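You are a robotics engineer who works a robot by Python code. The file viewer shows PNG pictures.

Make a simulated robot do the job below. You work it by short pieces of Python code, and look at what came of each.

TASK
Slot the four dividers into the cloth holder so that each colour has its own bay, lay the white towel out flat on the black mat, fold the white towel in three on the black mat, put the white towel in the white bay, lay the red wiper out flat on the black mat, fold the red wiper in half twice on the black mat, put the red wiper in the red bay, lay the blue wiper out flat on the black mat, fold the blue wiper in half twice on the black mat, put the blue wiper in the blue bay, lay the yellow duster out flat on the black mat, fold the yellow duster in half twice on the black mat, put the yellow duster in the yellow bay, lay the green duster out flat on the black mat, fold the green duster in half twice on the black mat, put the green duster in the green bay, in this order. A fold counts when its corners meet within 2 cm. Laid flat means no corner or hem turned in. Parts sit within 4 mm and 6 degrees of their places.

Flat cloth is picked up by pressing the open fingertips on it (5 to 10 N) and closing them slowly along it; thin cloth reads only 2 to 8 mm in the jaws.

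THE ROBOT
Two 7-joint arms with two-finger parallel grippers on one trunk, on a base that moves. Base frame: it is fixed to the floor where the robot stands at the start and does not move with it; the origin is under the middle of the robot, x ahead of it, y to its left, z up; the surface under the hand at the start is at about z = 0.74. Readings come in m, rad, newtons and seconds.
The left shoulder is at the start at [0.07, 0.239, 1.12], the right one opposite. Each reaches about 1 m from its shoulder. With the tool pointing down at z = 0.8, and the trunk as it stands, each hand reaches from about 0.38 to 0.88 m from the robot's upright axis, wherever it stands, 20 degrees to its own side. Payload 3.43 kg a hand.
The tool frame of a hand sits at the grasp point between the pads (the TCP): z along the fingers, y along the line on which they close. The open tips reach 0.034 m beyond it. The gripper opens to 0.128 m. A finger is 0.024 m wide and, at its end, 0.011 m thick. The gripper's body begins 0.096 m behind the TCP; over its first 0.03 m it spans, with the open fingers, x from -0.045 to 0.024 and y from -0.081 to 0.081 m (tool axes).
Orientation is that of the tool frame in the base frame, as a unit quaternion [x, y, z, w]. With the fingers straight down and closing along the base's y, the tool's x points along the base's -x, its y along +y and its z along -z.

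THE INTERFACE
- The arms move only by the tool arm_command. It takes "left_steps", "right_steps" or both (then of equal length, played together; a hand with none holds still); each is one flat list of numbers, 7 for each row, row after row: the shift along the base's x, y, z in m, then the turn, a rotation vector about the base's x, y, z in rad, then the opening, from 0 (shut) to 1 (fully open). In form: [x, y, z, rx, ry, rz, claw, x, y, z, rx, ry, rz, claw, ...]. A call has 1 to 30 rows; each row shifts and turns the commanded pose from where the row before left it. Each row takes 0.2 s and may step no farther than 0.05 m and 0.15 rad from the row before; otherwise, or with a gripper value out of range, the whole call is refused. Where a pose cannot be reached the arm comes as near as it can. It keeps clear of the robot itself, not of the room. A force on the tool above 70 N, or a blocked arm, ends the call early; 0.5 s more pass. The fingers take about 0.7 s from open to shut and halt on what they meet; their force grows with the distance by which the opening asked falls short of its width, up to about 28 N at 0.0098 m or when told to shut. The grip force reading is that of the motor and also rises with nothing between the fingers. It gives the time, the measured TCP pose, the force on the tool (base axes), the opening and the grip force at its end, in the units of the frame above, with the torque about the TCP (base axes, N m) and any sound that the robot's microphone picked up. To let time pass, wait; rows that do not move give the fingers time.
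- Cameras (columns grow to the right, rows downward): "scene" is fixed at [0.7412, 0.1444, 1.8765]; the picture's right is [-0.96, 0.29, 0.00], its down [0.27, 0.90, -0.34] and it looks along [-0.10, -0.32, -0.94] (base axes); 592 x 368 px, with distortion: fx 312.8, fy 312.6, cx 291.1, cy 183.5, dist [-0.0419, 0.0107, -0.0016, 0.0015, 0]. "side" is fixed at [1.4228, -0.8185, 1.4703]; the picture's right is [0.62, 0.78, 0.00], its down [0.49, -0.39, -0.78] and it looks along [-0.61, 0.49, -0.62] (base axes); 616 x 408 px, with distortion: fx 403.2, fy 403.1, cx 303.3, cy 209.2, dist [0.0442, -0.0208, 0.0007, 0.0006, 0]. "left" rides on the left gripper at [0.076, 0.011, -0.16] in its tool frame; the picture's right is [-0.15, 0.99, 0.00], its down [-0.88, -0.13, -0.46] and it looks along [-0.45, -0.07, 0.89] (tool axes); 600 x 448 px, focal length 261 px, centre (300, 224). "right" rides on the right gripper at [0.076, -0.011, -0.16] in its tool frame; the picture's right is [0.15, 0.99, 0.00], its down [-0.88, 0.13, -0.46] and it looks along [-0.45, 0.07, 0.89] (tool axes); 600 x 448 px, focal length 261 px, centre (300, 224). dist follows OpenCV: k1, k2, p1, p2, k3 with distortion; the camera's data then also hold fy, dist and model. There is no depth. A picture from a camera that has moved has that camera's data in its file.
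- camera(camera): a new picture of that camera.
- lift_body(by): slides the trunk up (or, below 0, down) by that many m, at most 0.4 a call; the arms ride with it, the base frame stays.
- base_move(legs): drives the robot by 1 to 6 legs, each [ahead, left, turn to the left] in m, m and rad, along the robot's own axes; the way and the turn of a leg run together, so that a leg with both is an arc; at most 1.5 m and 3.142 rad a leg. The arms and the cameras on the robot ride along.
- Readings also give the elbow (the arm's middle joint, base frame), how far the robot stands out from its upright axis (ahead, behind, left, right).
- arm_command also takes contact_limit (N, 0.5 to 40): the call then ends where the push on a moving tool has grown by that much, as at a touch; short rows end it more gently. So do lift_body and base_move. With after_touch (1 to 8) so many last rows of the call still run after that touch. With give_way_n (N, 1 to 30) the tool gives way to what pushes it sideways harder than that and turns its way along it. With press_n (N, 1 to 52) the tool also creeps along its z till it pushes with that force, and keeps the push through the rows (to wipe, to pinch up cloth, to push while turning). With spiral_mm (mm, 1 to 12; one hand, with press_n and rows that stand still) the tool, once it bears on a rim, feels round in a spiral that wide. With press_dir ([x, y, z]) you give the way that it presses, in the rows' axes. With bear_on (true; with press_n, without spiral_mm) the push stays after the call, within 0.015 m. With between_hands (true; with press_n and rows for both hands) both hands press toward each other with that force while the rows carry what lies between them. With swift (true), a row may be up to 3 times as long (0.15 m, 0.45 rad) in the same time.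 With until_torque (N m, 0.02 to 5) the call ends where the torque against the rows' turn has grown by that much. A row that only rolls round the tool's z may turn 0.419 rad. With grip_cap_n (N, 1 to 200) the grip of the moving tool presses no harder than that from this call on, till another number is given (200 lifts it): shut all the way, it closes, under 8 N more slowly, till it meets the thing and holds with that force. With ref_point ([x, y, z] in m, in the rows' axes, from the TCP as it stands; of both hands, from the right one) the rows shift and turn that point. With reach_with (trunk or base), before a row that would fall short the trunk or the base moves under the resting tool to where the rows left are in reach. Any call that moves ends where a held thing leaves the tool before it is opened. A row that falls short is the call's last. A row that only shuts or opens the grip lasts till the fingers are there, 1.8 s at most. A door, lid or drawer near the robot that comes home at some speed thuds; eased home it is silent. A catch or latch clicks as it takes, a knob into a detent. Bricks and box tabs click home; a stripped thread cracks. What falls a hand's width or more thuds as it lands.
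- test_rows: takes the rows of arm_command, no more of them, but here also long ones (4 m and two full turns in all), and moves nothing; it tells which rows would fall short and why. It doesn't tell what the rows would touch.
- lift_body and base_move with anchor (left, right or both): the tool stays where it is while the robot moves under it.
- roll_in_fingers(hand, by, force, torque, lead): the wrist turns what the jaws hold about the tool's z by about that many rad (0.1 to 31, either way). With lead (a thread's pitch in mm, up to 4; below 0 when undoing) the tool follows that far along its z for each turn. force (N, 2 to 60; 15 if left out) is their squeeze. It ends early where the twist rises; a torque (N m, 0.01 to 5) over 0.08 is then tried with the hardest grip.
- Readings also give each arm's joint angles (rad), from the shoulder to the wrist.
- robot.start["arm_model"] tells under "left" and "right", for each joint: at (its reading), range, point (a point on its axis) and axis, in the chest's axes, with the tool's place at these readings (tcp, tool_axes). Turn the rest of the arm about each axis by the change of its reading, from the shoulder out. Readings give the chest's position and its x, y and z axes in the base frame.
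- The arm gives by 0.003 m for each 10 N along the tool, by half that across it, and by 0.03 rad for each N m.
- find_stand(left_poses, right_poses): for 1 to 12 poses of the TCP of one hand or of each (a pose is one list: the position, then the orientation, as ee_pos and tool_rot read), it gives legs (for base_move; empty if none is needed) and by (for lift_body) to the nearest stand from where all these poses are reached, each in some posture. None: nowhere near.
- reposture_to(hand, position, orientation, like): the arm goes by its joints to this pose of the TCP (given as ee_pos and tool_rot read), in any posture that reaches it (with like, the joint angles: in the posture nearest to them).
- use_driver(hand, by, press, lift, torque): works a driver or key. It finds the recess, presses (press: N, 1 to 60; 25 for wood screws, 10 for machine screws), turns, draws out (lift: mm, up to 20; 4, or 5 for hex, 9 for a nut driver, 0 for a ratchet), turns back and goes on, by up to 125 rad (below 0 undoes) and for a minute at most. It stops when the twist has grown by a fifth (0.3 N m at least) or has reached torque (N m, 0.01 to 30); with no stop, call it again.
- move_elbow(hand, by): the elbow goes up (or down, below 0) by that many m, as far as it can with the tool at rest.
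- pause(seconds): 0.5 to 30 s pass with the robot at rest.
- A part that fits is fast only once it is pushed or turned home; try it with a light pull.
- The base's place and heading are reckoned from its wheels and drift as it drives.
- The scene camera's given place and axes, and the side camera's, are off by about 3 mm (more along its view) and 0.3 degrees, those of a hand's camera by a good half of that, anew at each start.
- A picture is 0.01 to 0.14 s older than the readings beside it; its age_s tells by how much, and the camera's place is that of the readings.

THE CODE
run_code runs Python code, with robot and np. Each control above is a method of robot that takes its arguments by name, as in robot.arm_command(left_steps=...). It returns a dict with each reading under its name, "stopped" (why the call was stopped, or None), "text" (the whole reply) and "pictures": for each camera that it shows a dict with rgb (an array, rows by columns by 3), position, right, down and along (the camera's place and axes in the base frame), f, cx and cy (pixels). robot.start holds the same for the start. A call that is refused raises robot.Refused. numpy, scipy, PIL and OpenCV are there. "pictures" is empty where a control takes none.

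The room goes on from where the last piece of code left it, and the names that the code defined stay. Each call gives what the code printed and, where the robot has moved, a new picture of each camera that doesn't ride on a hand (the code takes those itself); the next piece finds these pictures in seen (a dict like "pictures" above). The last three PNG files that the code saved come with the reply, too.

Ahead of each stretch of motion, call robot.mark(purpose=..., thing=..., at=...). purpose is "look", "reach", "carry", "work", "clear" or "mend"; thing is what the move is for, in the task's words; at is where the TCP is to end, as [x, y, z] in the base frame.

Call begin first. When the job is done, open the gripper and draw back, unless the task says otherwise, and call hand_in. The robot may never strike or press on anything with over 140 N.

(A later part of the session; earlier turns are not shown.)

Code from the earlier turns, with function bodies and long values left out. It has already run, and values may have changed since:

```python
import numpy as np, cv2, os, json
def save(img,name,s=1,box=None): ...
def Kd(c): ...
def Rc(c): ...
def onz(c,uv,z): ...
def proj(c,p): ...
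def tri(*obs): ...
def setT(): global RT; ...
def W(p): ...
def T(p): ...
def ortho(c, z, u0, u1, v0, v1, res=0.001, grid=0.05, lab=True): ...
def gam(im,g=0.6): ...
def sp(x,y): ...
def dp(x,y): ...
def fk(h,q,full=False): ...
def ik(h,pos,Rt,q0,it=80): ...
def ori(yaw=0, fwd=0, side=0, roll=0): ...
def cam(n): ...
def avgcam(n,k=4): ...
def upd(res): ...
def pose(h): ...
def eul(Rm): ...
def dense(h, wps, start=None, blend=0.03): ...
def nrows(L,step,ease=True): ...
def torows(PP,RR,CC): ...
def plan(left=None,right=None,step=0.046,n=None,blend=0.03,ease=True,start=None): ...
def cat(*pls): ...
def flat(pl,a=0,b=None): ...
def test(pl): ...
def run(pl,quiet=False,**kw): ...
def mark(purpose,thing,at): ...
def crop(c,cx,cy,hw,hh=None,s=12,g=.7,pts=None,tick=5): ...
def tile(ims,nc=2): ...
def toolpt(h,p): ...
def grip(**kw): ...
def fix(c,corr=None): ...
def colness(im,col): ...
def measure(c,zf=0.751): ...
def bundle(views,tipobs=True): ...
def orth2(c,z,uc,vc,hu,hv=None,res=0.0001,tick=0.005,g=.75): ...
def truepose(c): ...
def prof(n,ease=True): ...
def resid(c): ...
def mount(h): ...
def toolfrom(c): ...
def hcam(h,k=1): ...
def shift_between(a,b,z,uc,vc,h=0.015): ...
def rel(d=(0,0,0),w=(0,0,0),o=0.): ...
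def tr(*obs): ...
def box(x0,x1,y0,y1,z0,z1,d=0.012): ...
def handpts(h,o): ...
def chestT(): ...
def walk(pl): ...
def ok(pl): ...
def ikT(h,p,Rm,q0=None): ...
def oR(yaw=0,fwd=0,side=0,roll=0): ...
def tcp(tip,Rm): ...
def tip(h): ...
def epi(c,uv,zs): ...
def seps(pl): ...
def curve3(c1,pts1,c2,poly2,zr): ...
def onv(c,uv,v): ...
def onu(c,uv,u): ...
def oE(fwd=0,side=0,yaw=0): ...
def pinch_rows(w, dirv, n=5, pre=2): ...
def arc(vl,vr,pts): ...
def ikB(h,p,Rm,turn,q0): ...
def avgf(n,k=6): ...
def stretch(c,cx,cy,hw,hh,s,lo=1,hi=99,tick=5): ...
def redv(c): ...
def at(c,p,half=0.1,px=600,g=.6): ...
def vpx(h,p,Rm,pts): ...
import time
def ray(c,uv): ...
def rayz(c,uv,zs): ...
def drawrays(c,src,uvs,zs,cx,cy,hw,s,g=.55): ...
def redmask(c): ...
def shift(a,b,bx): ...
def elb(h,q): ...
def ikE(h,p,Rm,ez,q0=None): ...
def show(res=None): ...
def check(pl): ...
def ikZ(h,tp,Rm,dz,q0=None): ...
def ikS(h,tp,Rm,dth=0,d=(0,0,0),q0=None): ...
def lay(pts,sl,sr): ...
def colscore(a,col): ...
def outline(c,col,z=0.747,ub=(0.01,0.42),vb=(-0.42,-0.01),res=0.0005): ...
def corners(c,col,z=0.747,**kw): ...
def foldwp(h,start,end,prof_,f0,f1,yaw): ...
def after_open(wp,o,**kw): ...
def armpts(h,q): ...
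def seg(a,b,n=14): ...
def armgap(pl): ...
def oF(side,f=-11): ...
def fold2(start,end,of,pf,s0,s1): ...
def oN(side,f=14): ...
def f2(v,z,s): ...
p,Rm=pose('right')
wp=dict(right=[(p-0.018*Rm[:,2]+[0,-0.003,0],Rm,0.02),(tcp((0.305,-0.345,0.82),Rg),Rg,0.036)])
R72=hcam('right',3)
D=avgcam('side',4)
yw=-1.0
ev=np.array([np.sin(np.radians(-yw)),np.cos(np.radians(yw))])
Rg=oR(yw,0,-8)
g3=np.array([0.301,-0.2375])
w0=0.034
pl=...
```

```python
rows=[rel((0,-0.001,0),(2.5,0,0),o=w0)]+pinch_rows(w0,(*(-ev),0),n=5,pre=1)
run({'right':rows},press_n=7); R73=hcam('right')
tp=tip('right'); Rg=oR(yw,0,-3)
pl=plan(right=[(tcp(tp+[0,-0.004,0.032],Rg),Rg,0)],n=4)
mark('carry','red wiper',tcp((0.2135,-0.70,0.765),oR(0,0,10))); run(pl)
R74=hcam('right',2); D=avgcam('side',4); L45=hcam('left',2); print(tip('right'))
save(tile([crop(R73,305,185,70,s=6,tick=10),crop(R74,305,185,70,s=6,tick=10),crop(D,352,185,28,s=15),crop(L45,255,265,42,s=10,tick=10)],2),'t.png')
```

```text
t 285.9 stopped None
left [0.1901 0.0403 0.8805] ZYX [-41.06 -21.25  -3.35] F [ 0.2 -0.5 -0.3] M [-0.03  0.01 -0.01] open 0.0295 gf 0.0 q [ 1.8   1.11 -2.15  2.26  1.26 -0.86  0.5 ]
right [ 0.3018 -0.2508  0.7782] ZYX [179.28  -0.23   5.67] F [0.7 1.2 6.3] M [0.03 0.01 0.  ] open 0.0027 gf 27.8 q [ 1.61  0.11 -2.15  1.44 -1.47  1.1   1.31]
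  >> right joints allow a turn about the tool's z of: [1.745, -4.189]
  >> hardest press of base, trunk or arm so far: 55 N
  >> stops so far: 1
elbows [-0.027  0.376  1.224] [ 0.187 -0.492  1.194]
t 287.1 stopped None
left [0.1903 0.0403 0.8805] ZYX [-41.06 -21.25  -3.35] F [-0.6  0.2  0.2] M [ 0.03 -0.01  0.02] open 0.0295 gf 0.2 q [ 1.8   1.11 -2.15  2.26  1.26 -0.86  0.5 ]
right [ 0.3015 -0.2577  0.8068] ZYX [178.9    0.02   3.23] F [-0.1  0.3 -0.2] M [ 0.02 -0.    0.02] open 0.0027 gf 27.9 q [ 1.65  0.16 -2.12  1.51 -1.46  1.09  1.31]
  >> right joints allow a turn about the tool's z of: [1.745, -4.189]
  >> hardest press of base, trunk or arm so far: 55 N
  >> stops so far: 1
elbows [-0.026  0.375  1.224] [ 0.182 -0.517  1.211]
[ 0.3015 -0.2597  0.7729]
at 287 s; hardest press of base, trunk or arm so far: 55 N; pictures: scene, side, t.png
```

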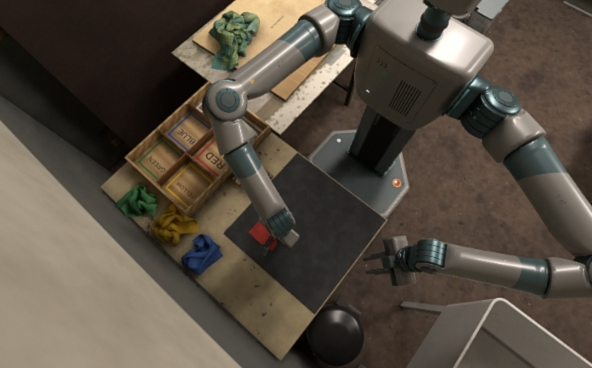

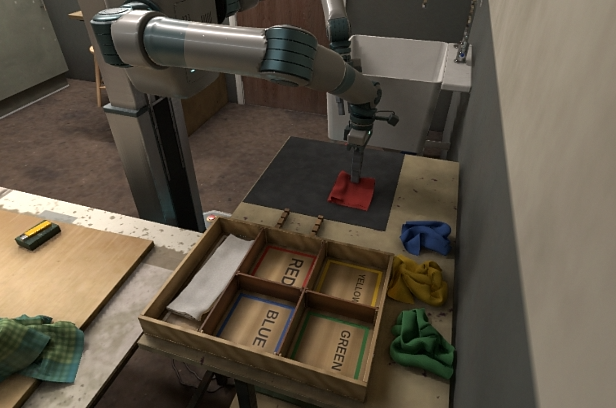

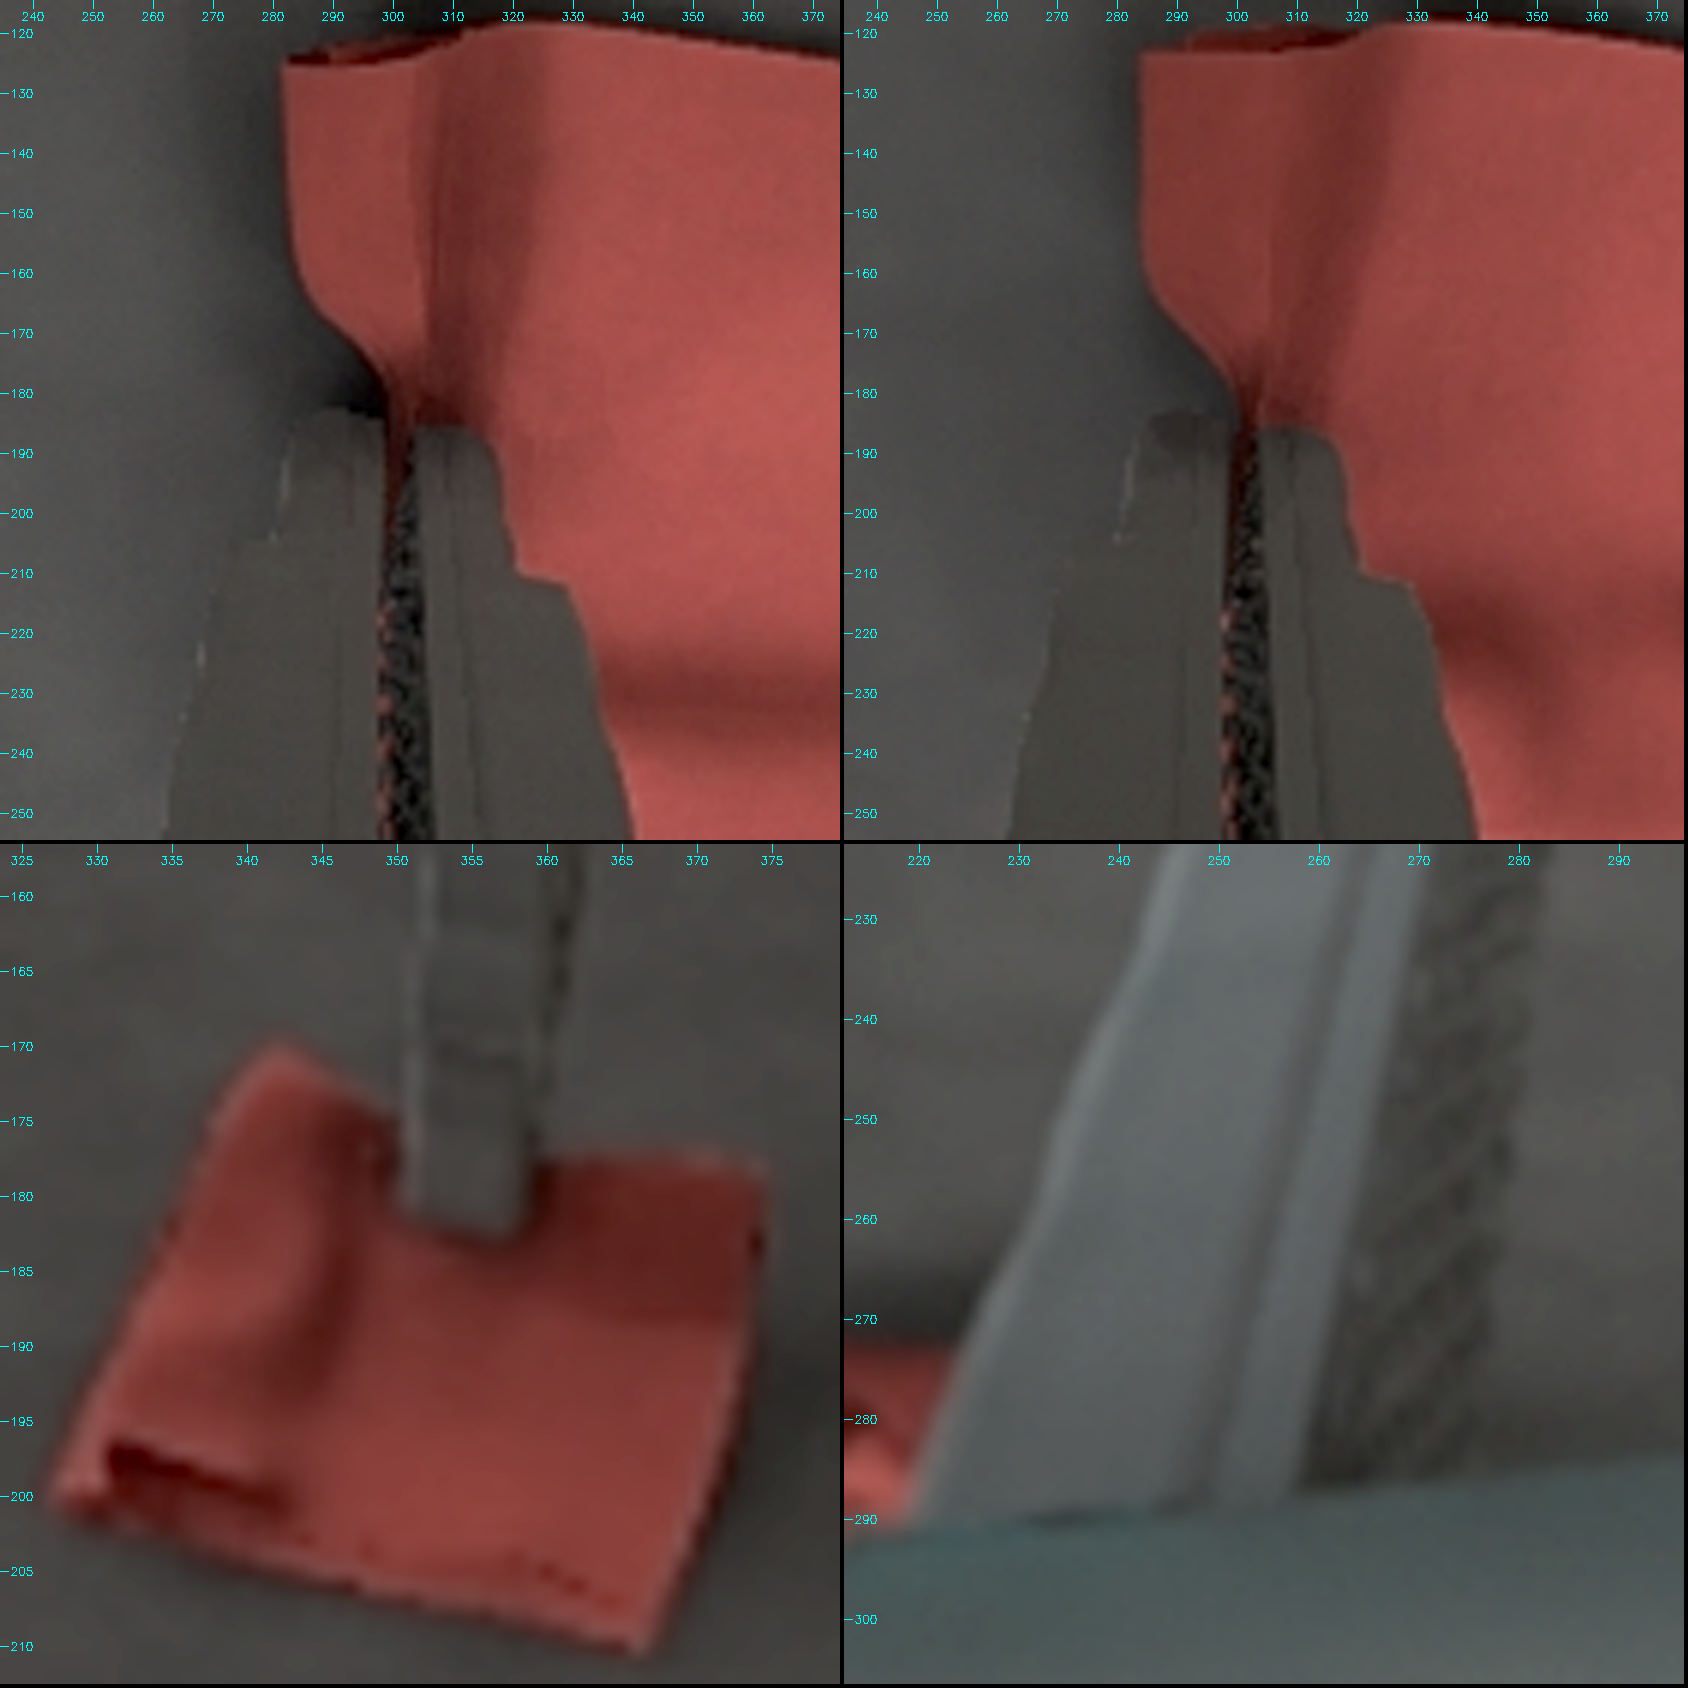

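```python
R0_=oR(0,0,0)
pl=plan(right=[(tcp((0.30,-0.29,0.815),R0_),oR(-1,0,-2),0),(tcp((0.295,-0.33,0.885),R0_),R0_,0),(tcp((0.26,-0.43,0.935),R0_),R0_,0),(tcp((0.2135,-0.56,0.935),R0_),R0_,0),(tcp((0.2135,-0.603,0.905),R0_),oR(0,0,2),0)],step=0.034,blend=0.05)
if ok(pl):
    run(pl); time.sleep(0.5)
    R75=hcam('right',1); D=cam('side'); S=cam('scene')
    save(tile([crop(R75,310,175,105,s=4,tick=10),at(D,(0.21,-0.61,0.83),0.1,840),at(S,(0.21,-0.61,0.83),0.1,840),orth2(R75,0.80,0.24,-0.66,0.125,res=0.0003,tick=0.01)],2),'t.png')
```

```text
hands apart (0.184, 0) max u {'left': 0.255, 'right': 0.402} body z {'left': 0.954, 'right': 0.898} finger z {'left': 0.843, 'right': 0.772}
 | right elbow z>=1.21 margin (0.37, 3) q [ 2.    1.05 -2.2   1.99 -1.45  1.23  0.84]
rows 15 | every row is in reach
t 291.3 stopped None
left [0.1912 0.0385 0.8798] ZYX [-41.08 -21.13  -3.24] F [-0.6  0.3 -0.6] M [-0.01 -0.    0.  ] open 0.0295 gf 0.1 q [ 1.8   1.12 -2.15  2.26  1.27 -0.86  0.49]
right [ 0.213  -0.6023  0.9393] ZYX [179.84   0.07  -2.25] F [-0.8 -0.1  1. ] M [-0.03  0.02 -0.02] open 0.0027 gf 27.6 q [ 1.97  1.07 -2.14  2.01 -1.47  1.27  0.86]
  >> right joints allow a turn about the tool's z of: [2.094, -3.84]
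  >> hardest press of base, trunk or arm so far: 55 N
  >> stops so far: 1
elbows [-0.025  0.376  1.225] [-0.028 -0.84   1.264]
at 291 s; hardest press of base, trunk or arm so far: 55 N; pictures: scene, side, t.png
```

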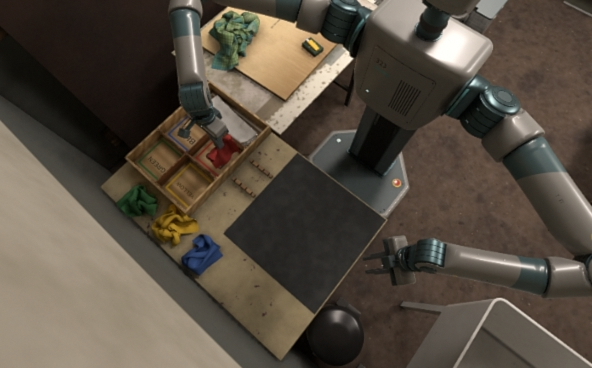

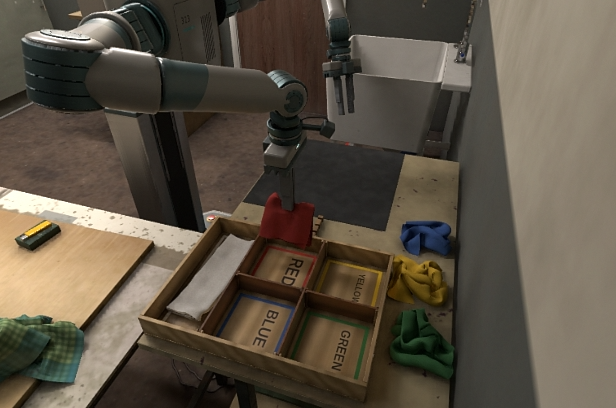

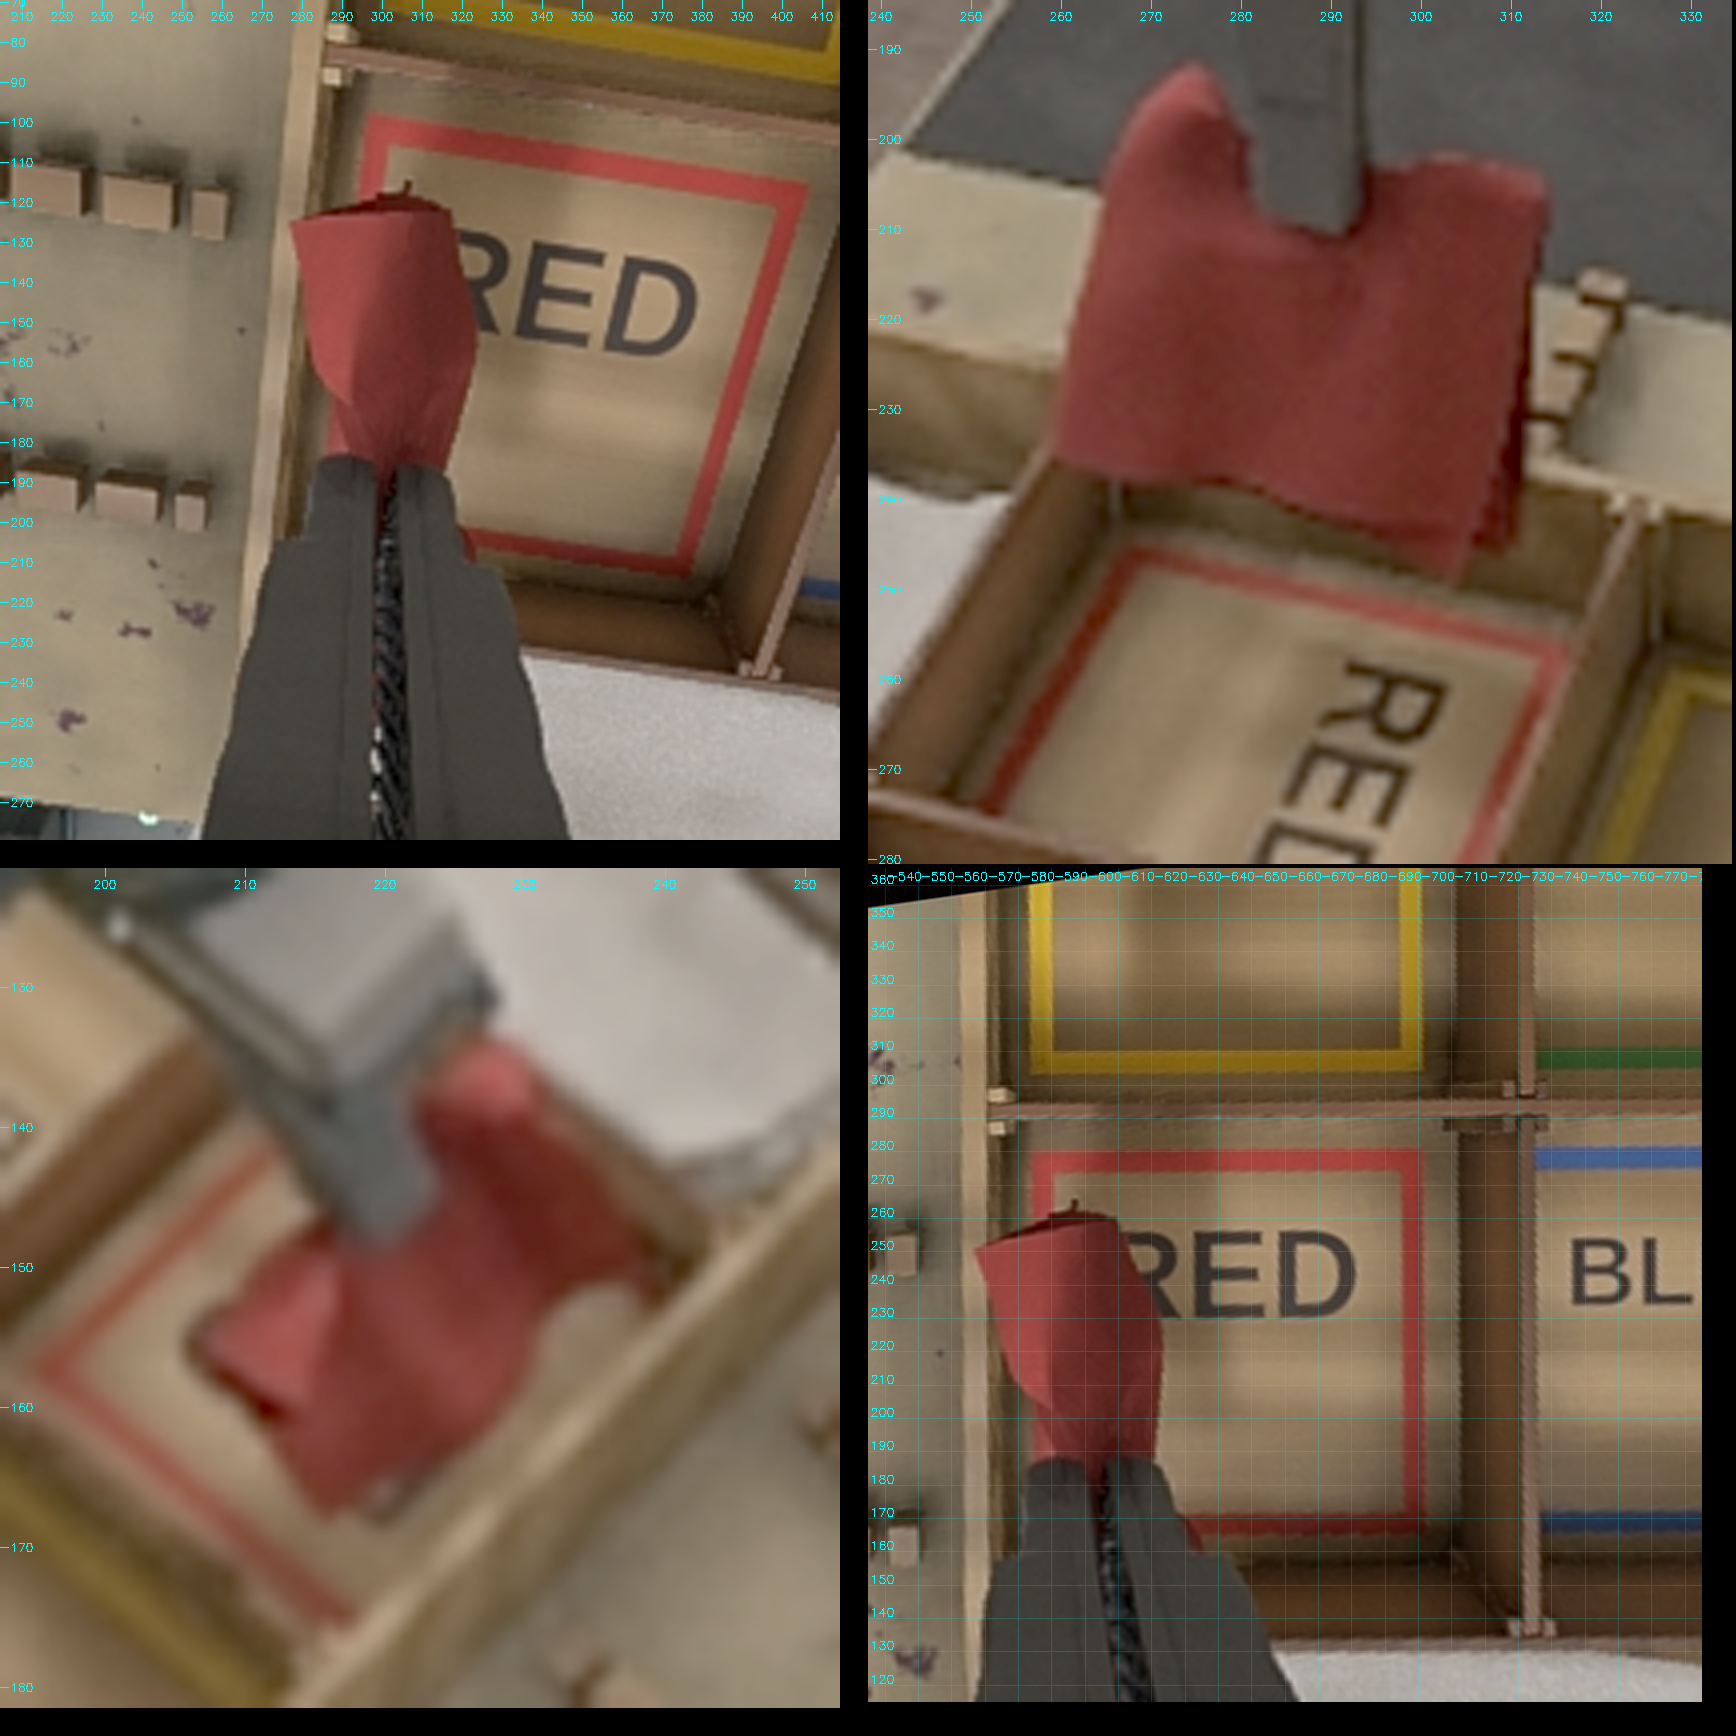

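```python
S=avgcam('scene',3); D=avgcam('side',3)
print(tr((D,(303.5,249.5)),(S,(216.3,168))),tr((D,(309.5,245)),(S,(220,168.5))),tr((D,(259.3,235)),(S,(240,152.5))))
save(tile([crop(D,285,230,32,s=13,tick=5),crop(S,225,152,21,s=20,tick=5)],2),'t.png')
```

```text
(array([ 0.2568, -0.6082,  0.7867]), [3.12, 1.99]) (array([ 0.2584, -0.5923,  0.7911]), [0.38, 0.24]) (array([ 0.1415, -0.5895,  0.781 ]), [6.44, 4.18])
at 291 s; hardest press of base, trunk or arm so far: 55 N; pictures: t.png
```

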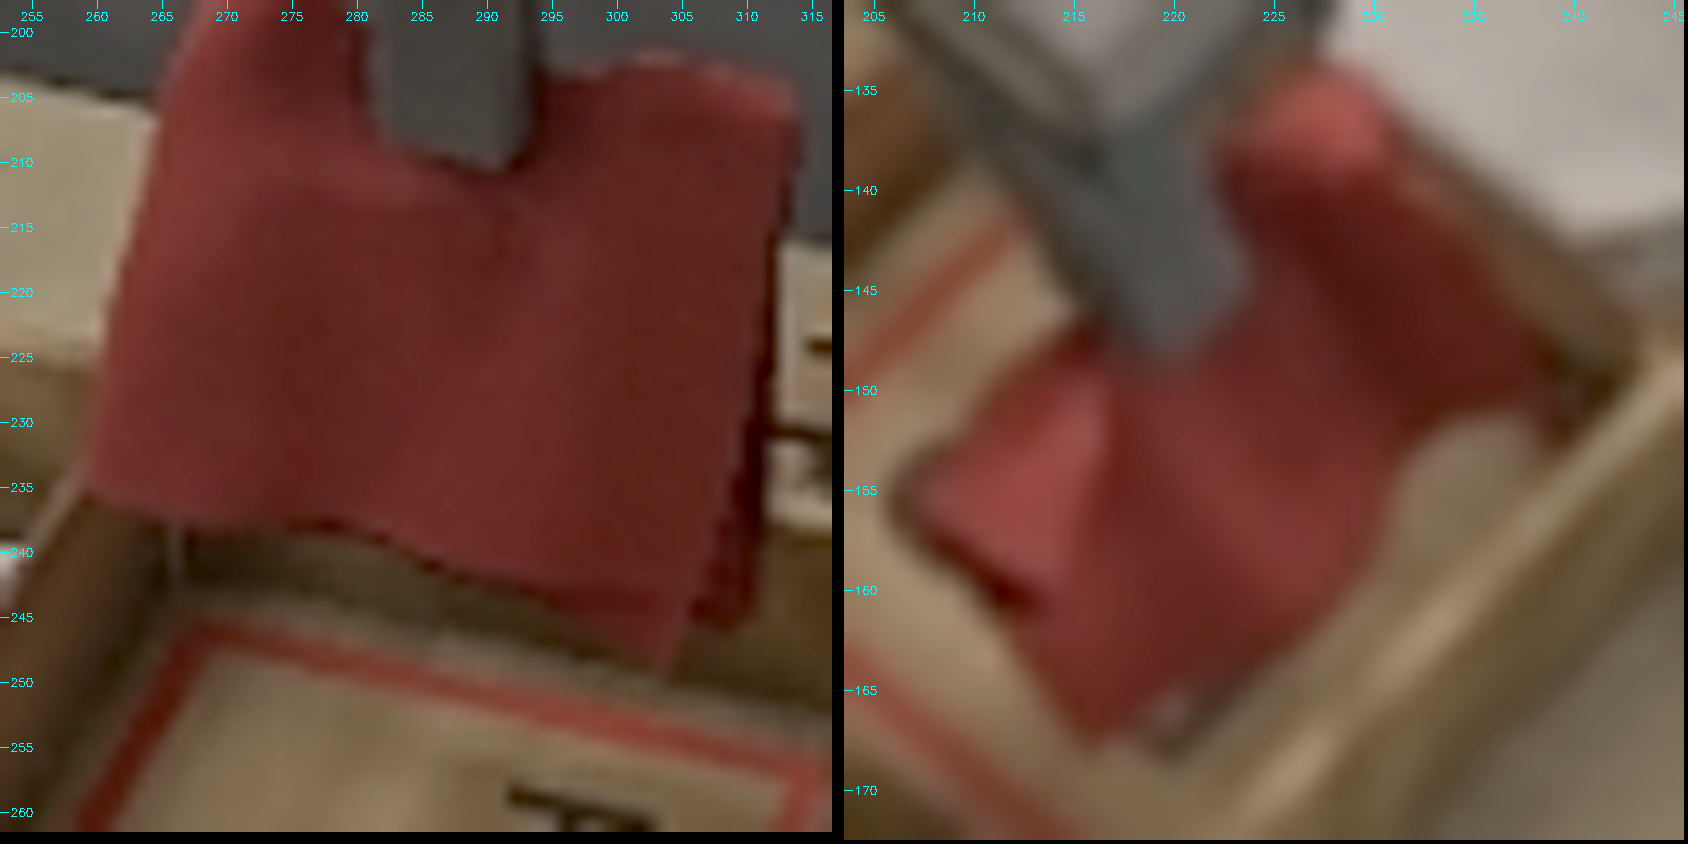

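```python
def bw(u,v,z,s): Rm=oR(0,0,s); return (tcp((u,v,z),Rm),Rm,0)
pl=plan(right=[bw(0.222,-0.598,0.882,10),bw(0.222,-0.612,0.864,15),bw(0.221,-0.642,0.847,16),bw(0.219,-0.674,0.818,14),bw(0.217,-0.694,0.786,9),bw(0.216,-0.700,0.765,6)],step=0.018,blend=0.02)
if ok(pl):
    run(pl)
    R76=hcam('right',2); D=avgcam('side',3); S=avgcam('scene',3)
    save(tile([crop(R76,250,175,105,s=4,tick=10),at(D,(0.21,-0.65,0.78),0.1,840),at(S,(0.21,-0.65,0.78),0.1,840),orth2(R76,0.755,0.215,-0.65,0.1,res=0.00025,tick=0.01)],2),'t.png')
```

```text
hands apart (0.502, 0) max u {'left': 0.256, 'right': 0.322} body z {'left': 0.954, 'right': 0.886} finger z {'left': 0.842, 'right': 0.763}
 | right elbow z>=1.20 margin (0.36, 3) q [ 1.7   1.16 -2.2   1.74 -1.5   1.    0.51]
rows 14 | every row is in reach
t 294.6 stopped None
left [0.1911 0.0382 0.8801] ZYX [-41.08 -21.13  -3.24] F [ 0.2 -1.3  0.1] M [ 0.01 -0.03  0.03] open 0.0295 gf 0.0 q [ 1.8   1.12 -2.15  2.26  1.27 -0.86  0.49]
right [ 0.2171 -0.704   0.7991] ZYX [-179.88    0.26   -6.03] F [-0.7 -0.3  0.9] M [-0.01 -0.   -0.02] open 0.0026 gf 28.8 q [ 1.66  1.18 -2.13  1.75 -1.53  1.03  0.51]
  >> right joints allow a turn about the tool's z of: [2.443, -3.491]
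  >> hardest press of base, trunk or arm so far: 55 N
  >> stops so far: 1
elbows [-0.025  0.376  1.22 ] [-0.058 -0.861  1.19 ]
at 295 s; hardest press of base, trunk or arm so far: 55 N; pictures: scene, side, t.png
```

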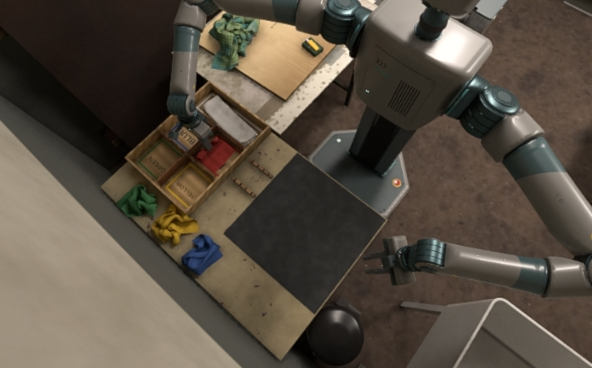

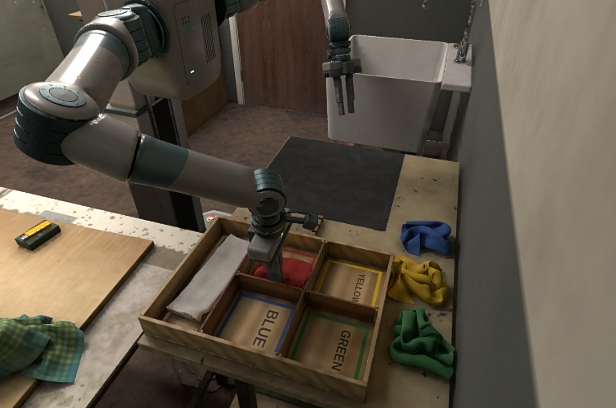

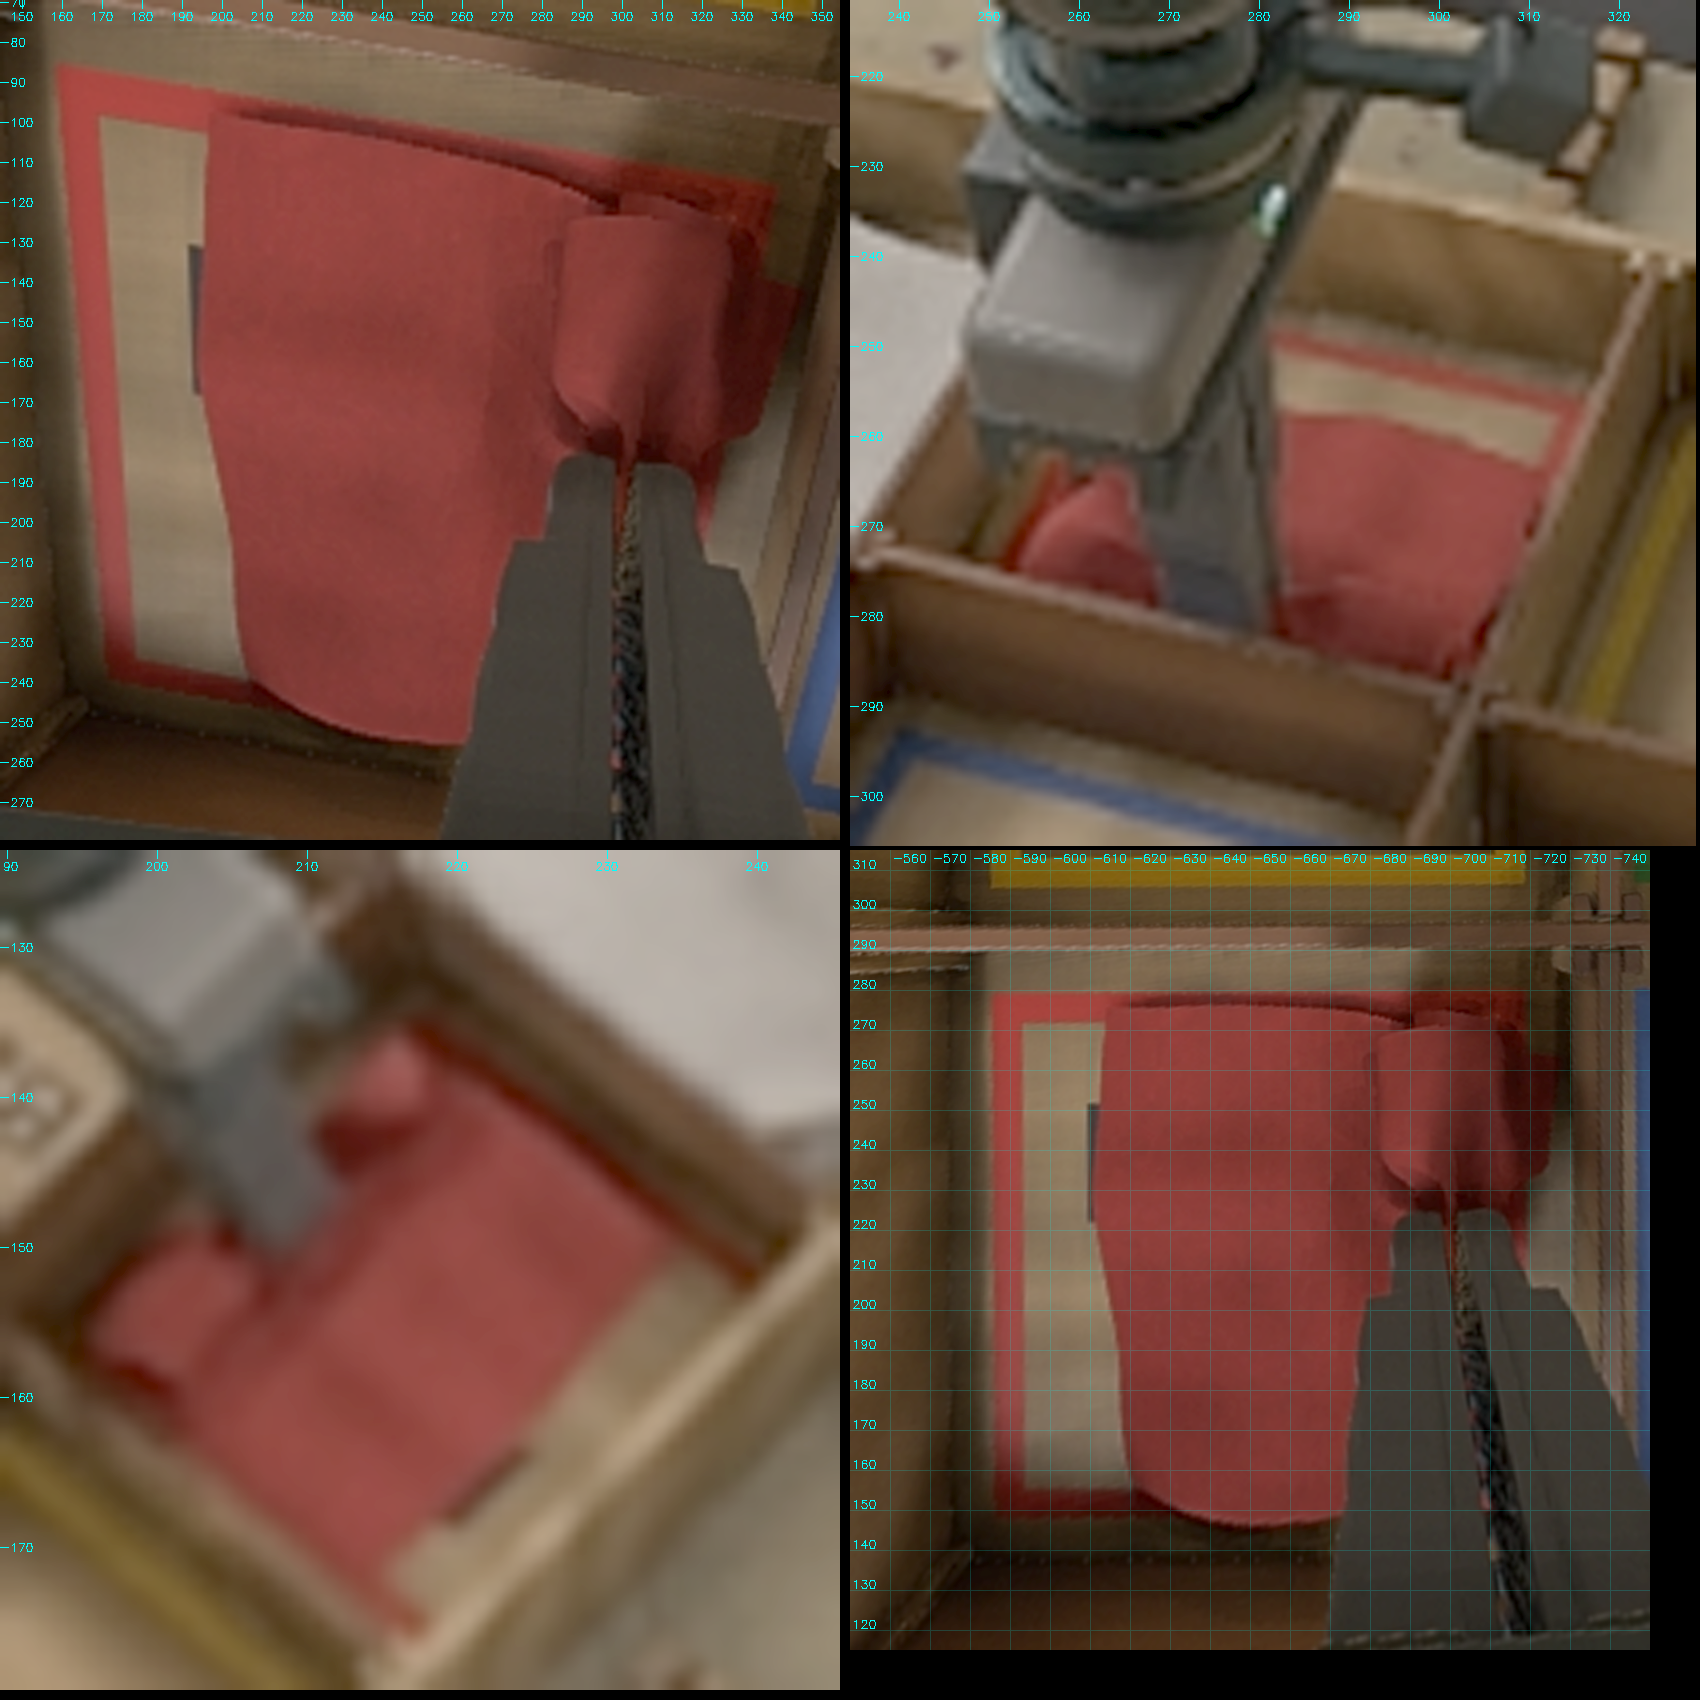

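```python
R76=hcam('right',6)
def enh(im):
    a=im.astype(float); lo,hi=np.percentile(a[...,0],(1,99)); return np.clip((a-lo*.6)/(hi-lo*.6)*255,0,255).astype(np.uint8)
save(tile([enh(crop(R76,312,152,45,s=10,tick=10,g=.6)),enh(crop(R76,215,125,45,s=10,tick=10,g=.6))],2),'t.png')
```

```text
at 295 s; hardest press of base, trunk or arm so far: 55 N; pictures: t.png
```

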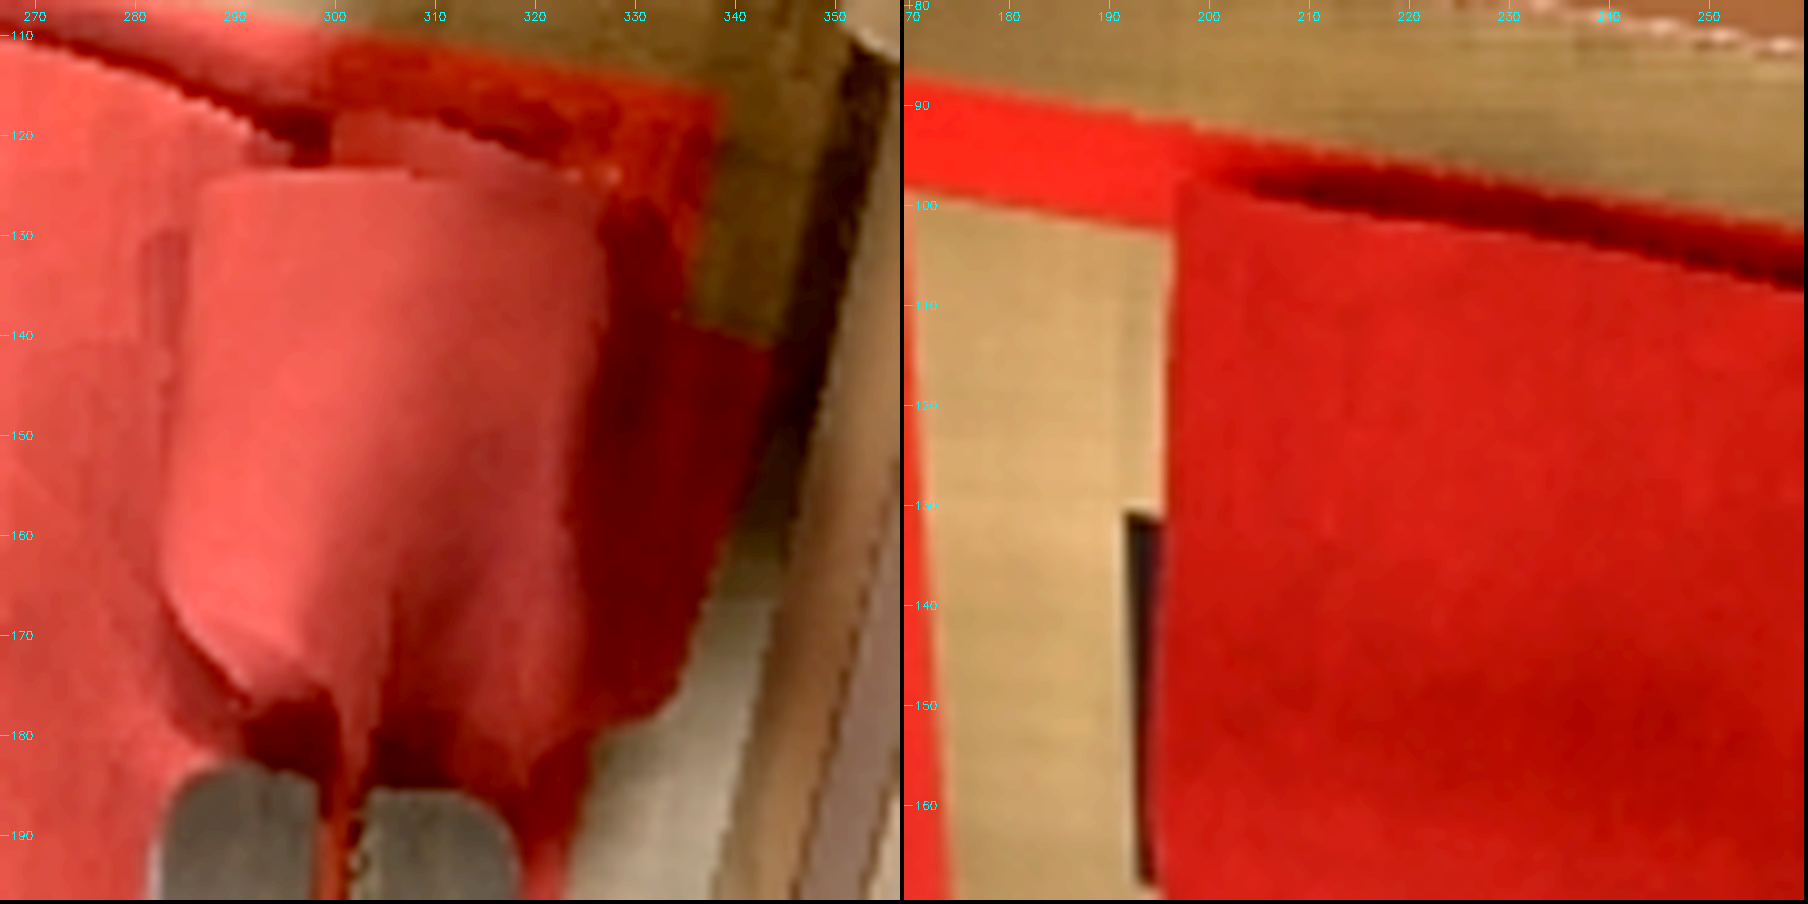

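```python
pl=plan(right=[bw(0.217,-0.685,0.81,3),bw(0.219,-0.685,0.88,0),bw(0.221,-0.715,0.93,-3),bw(0.221,-0.755,0.935,-6)],step=0.034,blend=0.03)
if ok(pl):
    mark('mend','red wiper',bw(0.215,-0.602,0.765,-6)[0]); run(pl); time.sleep(0.6)
    R77=hcam('right',1); D=cam('side'); S=cam('scene')
    save(tile([crop(R77,310,175,105,s=4,tick=10),at(D,(0.21,-0.755,0.86),0.09,840),at(S,(0.21,-0.755,0.86),0.1,840)],2),'t.png')
```

```text
hands apart (0.581, 4) max u {'left': 0.256, 'right': 0.321} body z {'left': 0.954, 'right': 0.886} finger z {'left': 0.843, 'right': 0.764}
 | right elbow z>=1.19 margin (0.43, 3) q [ 1.99  1.22 -2.09  1.81 -1.55  1.48  0.54]
rows 8 | every row is in reach
t 296.6 stopped None
left [0.1911 0.0384 0.8798] ZYX [-41.08 -21.13  -3.24] F [ 0.1 -1.6  0.3] M [ 0.01 -0.01  0.04] open 0.0295 gf 0.2 q [ 1.79  1.11 -2.16  2.25  1.26 -0.85  0.49]
right [ 0.2208 -0.7513  0.9684] ZYX [-179.89   -0.37    6.  ] F [0.3 0.3 1. ] M [ 0.06 -0.02  0.01] open 0.0026 gf 27.6 q [ 1.96  1.24 -2.05  1.82 -1.56  1.5   0.55]
  >> right joints allow a turn about the tool's z of: [2.443, -3.491]
  >> hardest press of base, trunk or arm so far: 55 N
  >> stops so far: 1
elbows [-0.024  0.375  1.226] [-0.085 -0.87   1.248]
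at 297 s; hardest press of base, trunk or arm so far: 55 N; pictures: scene, side, t.png
```

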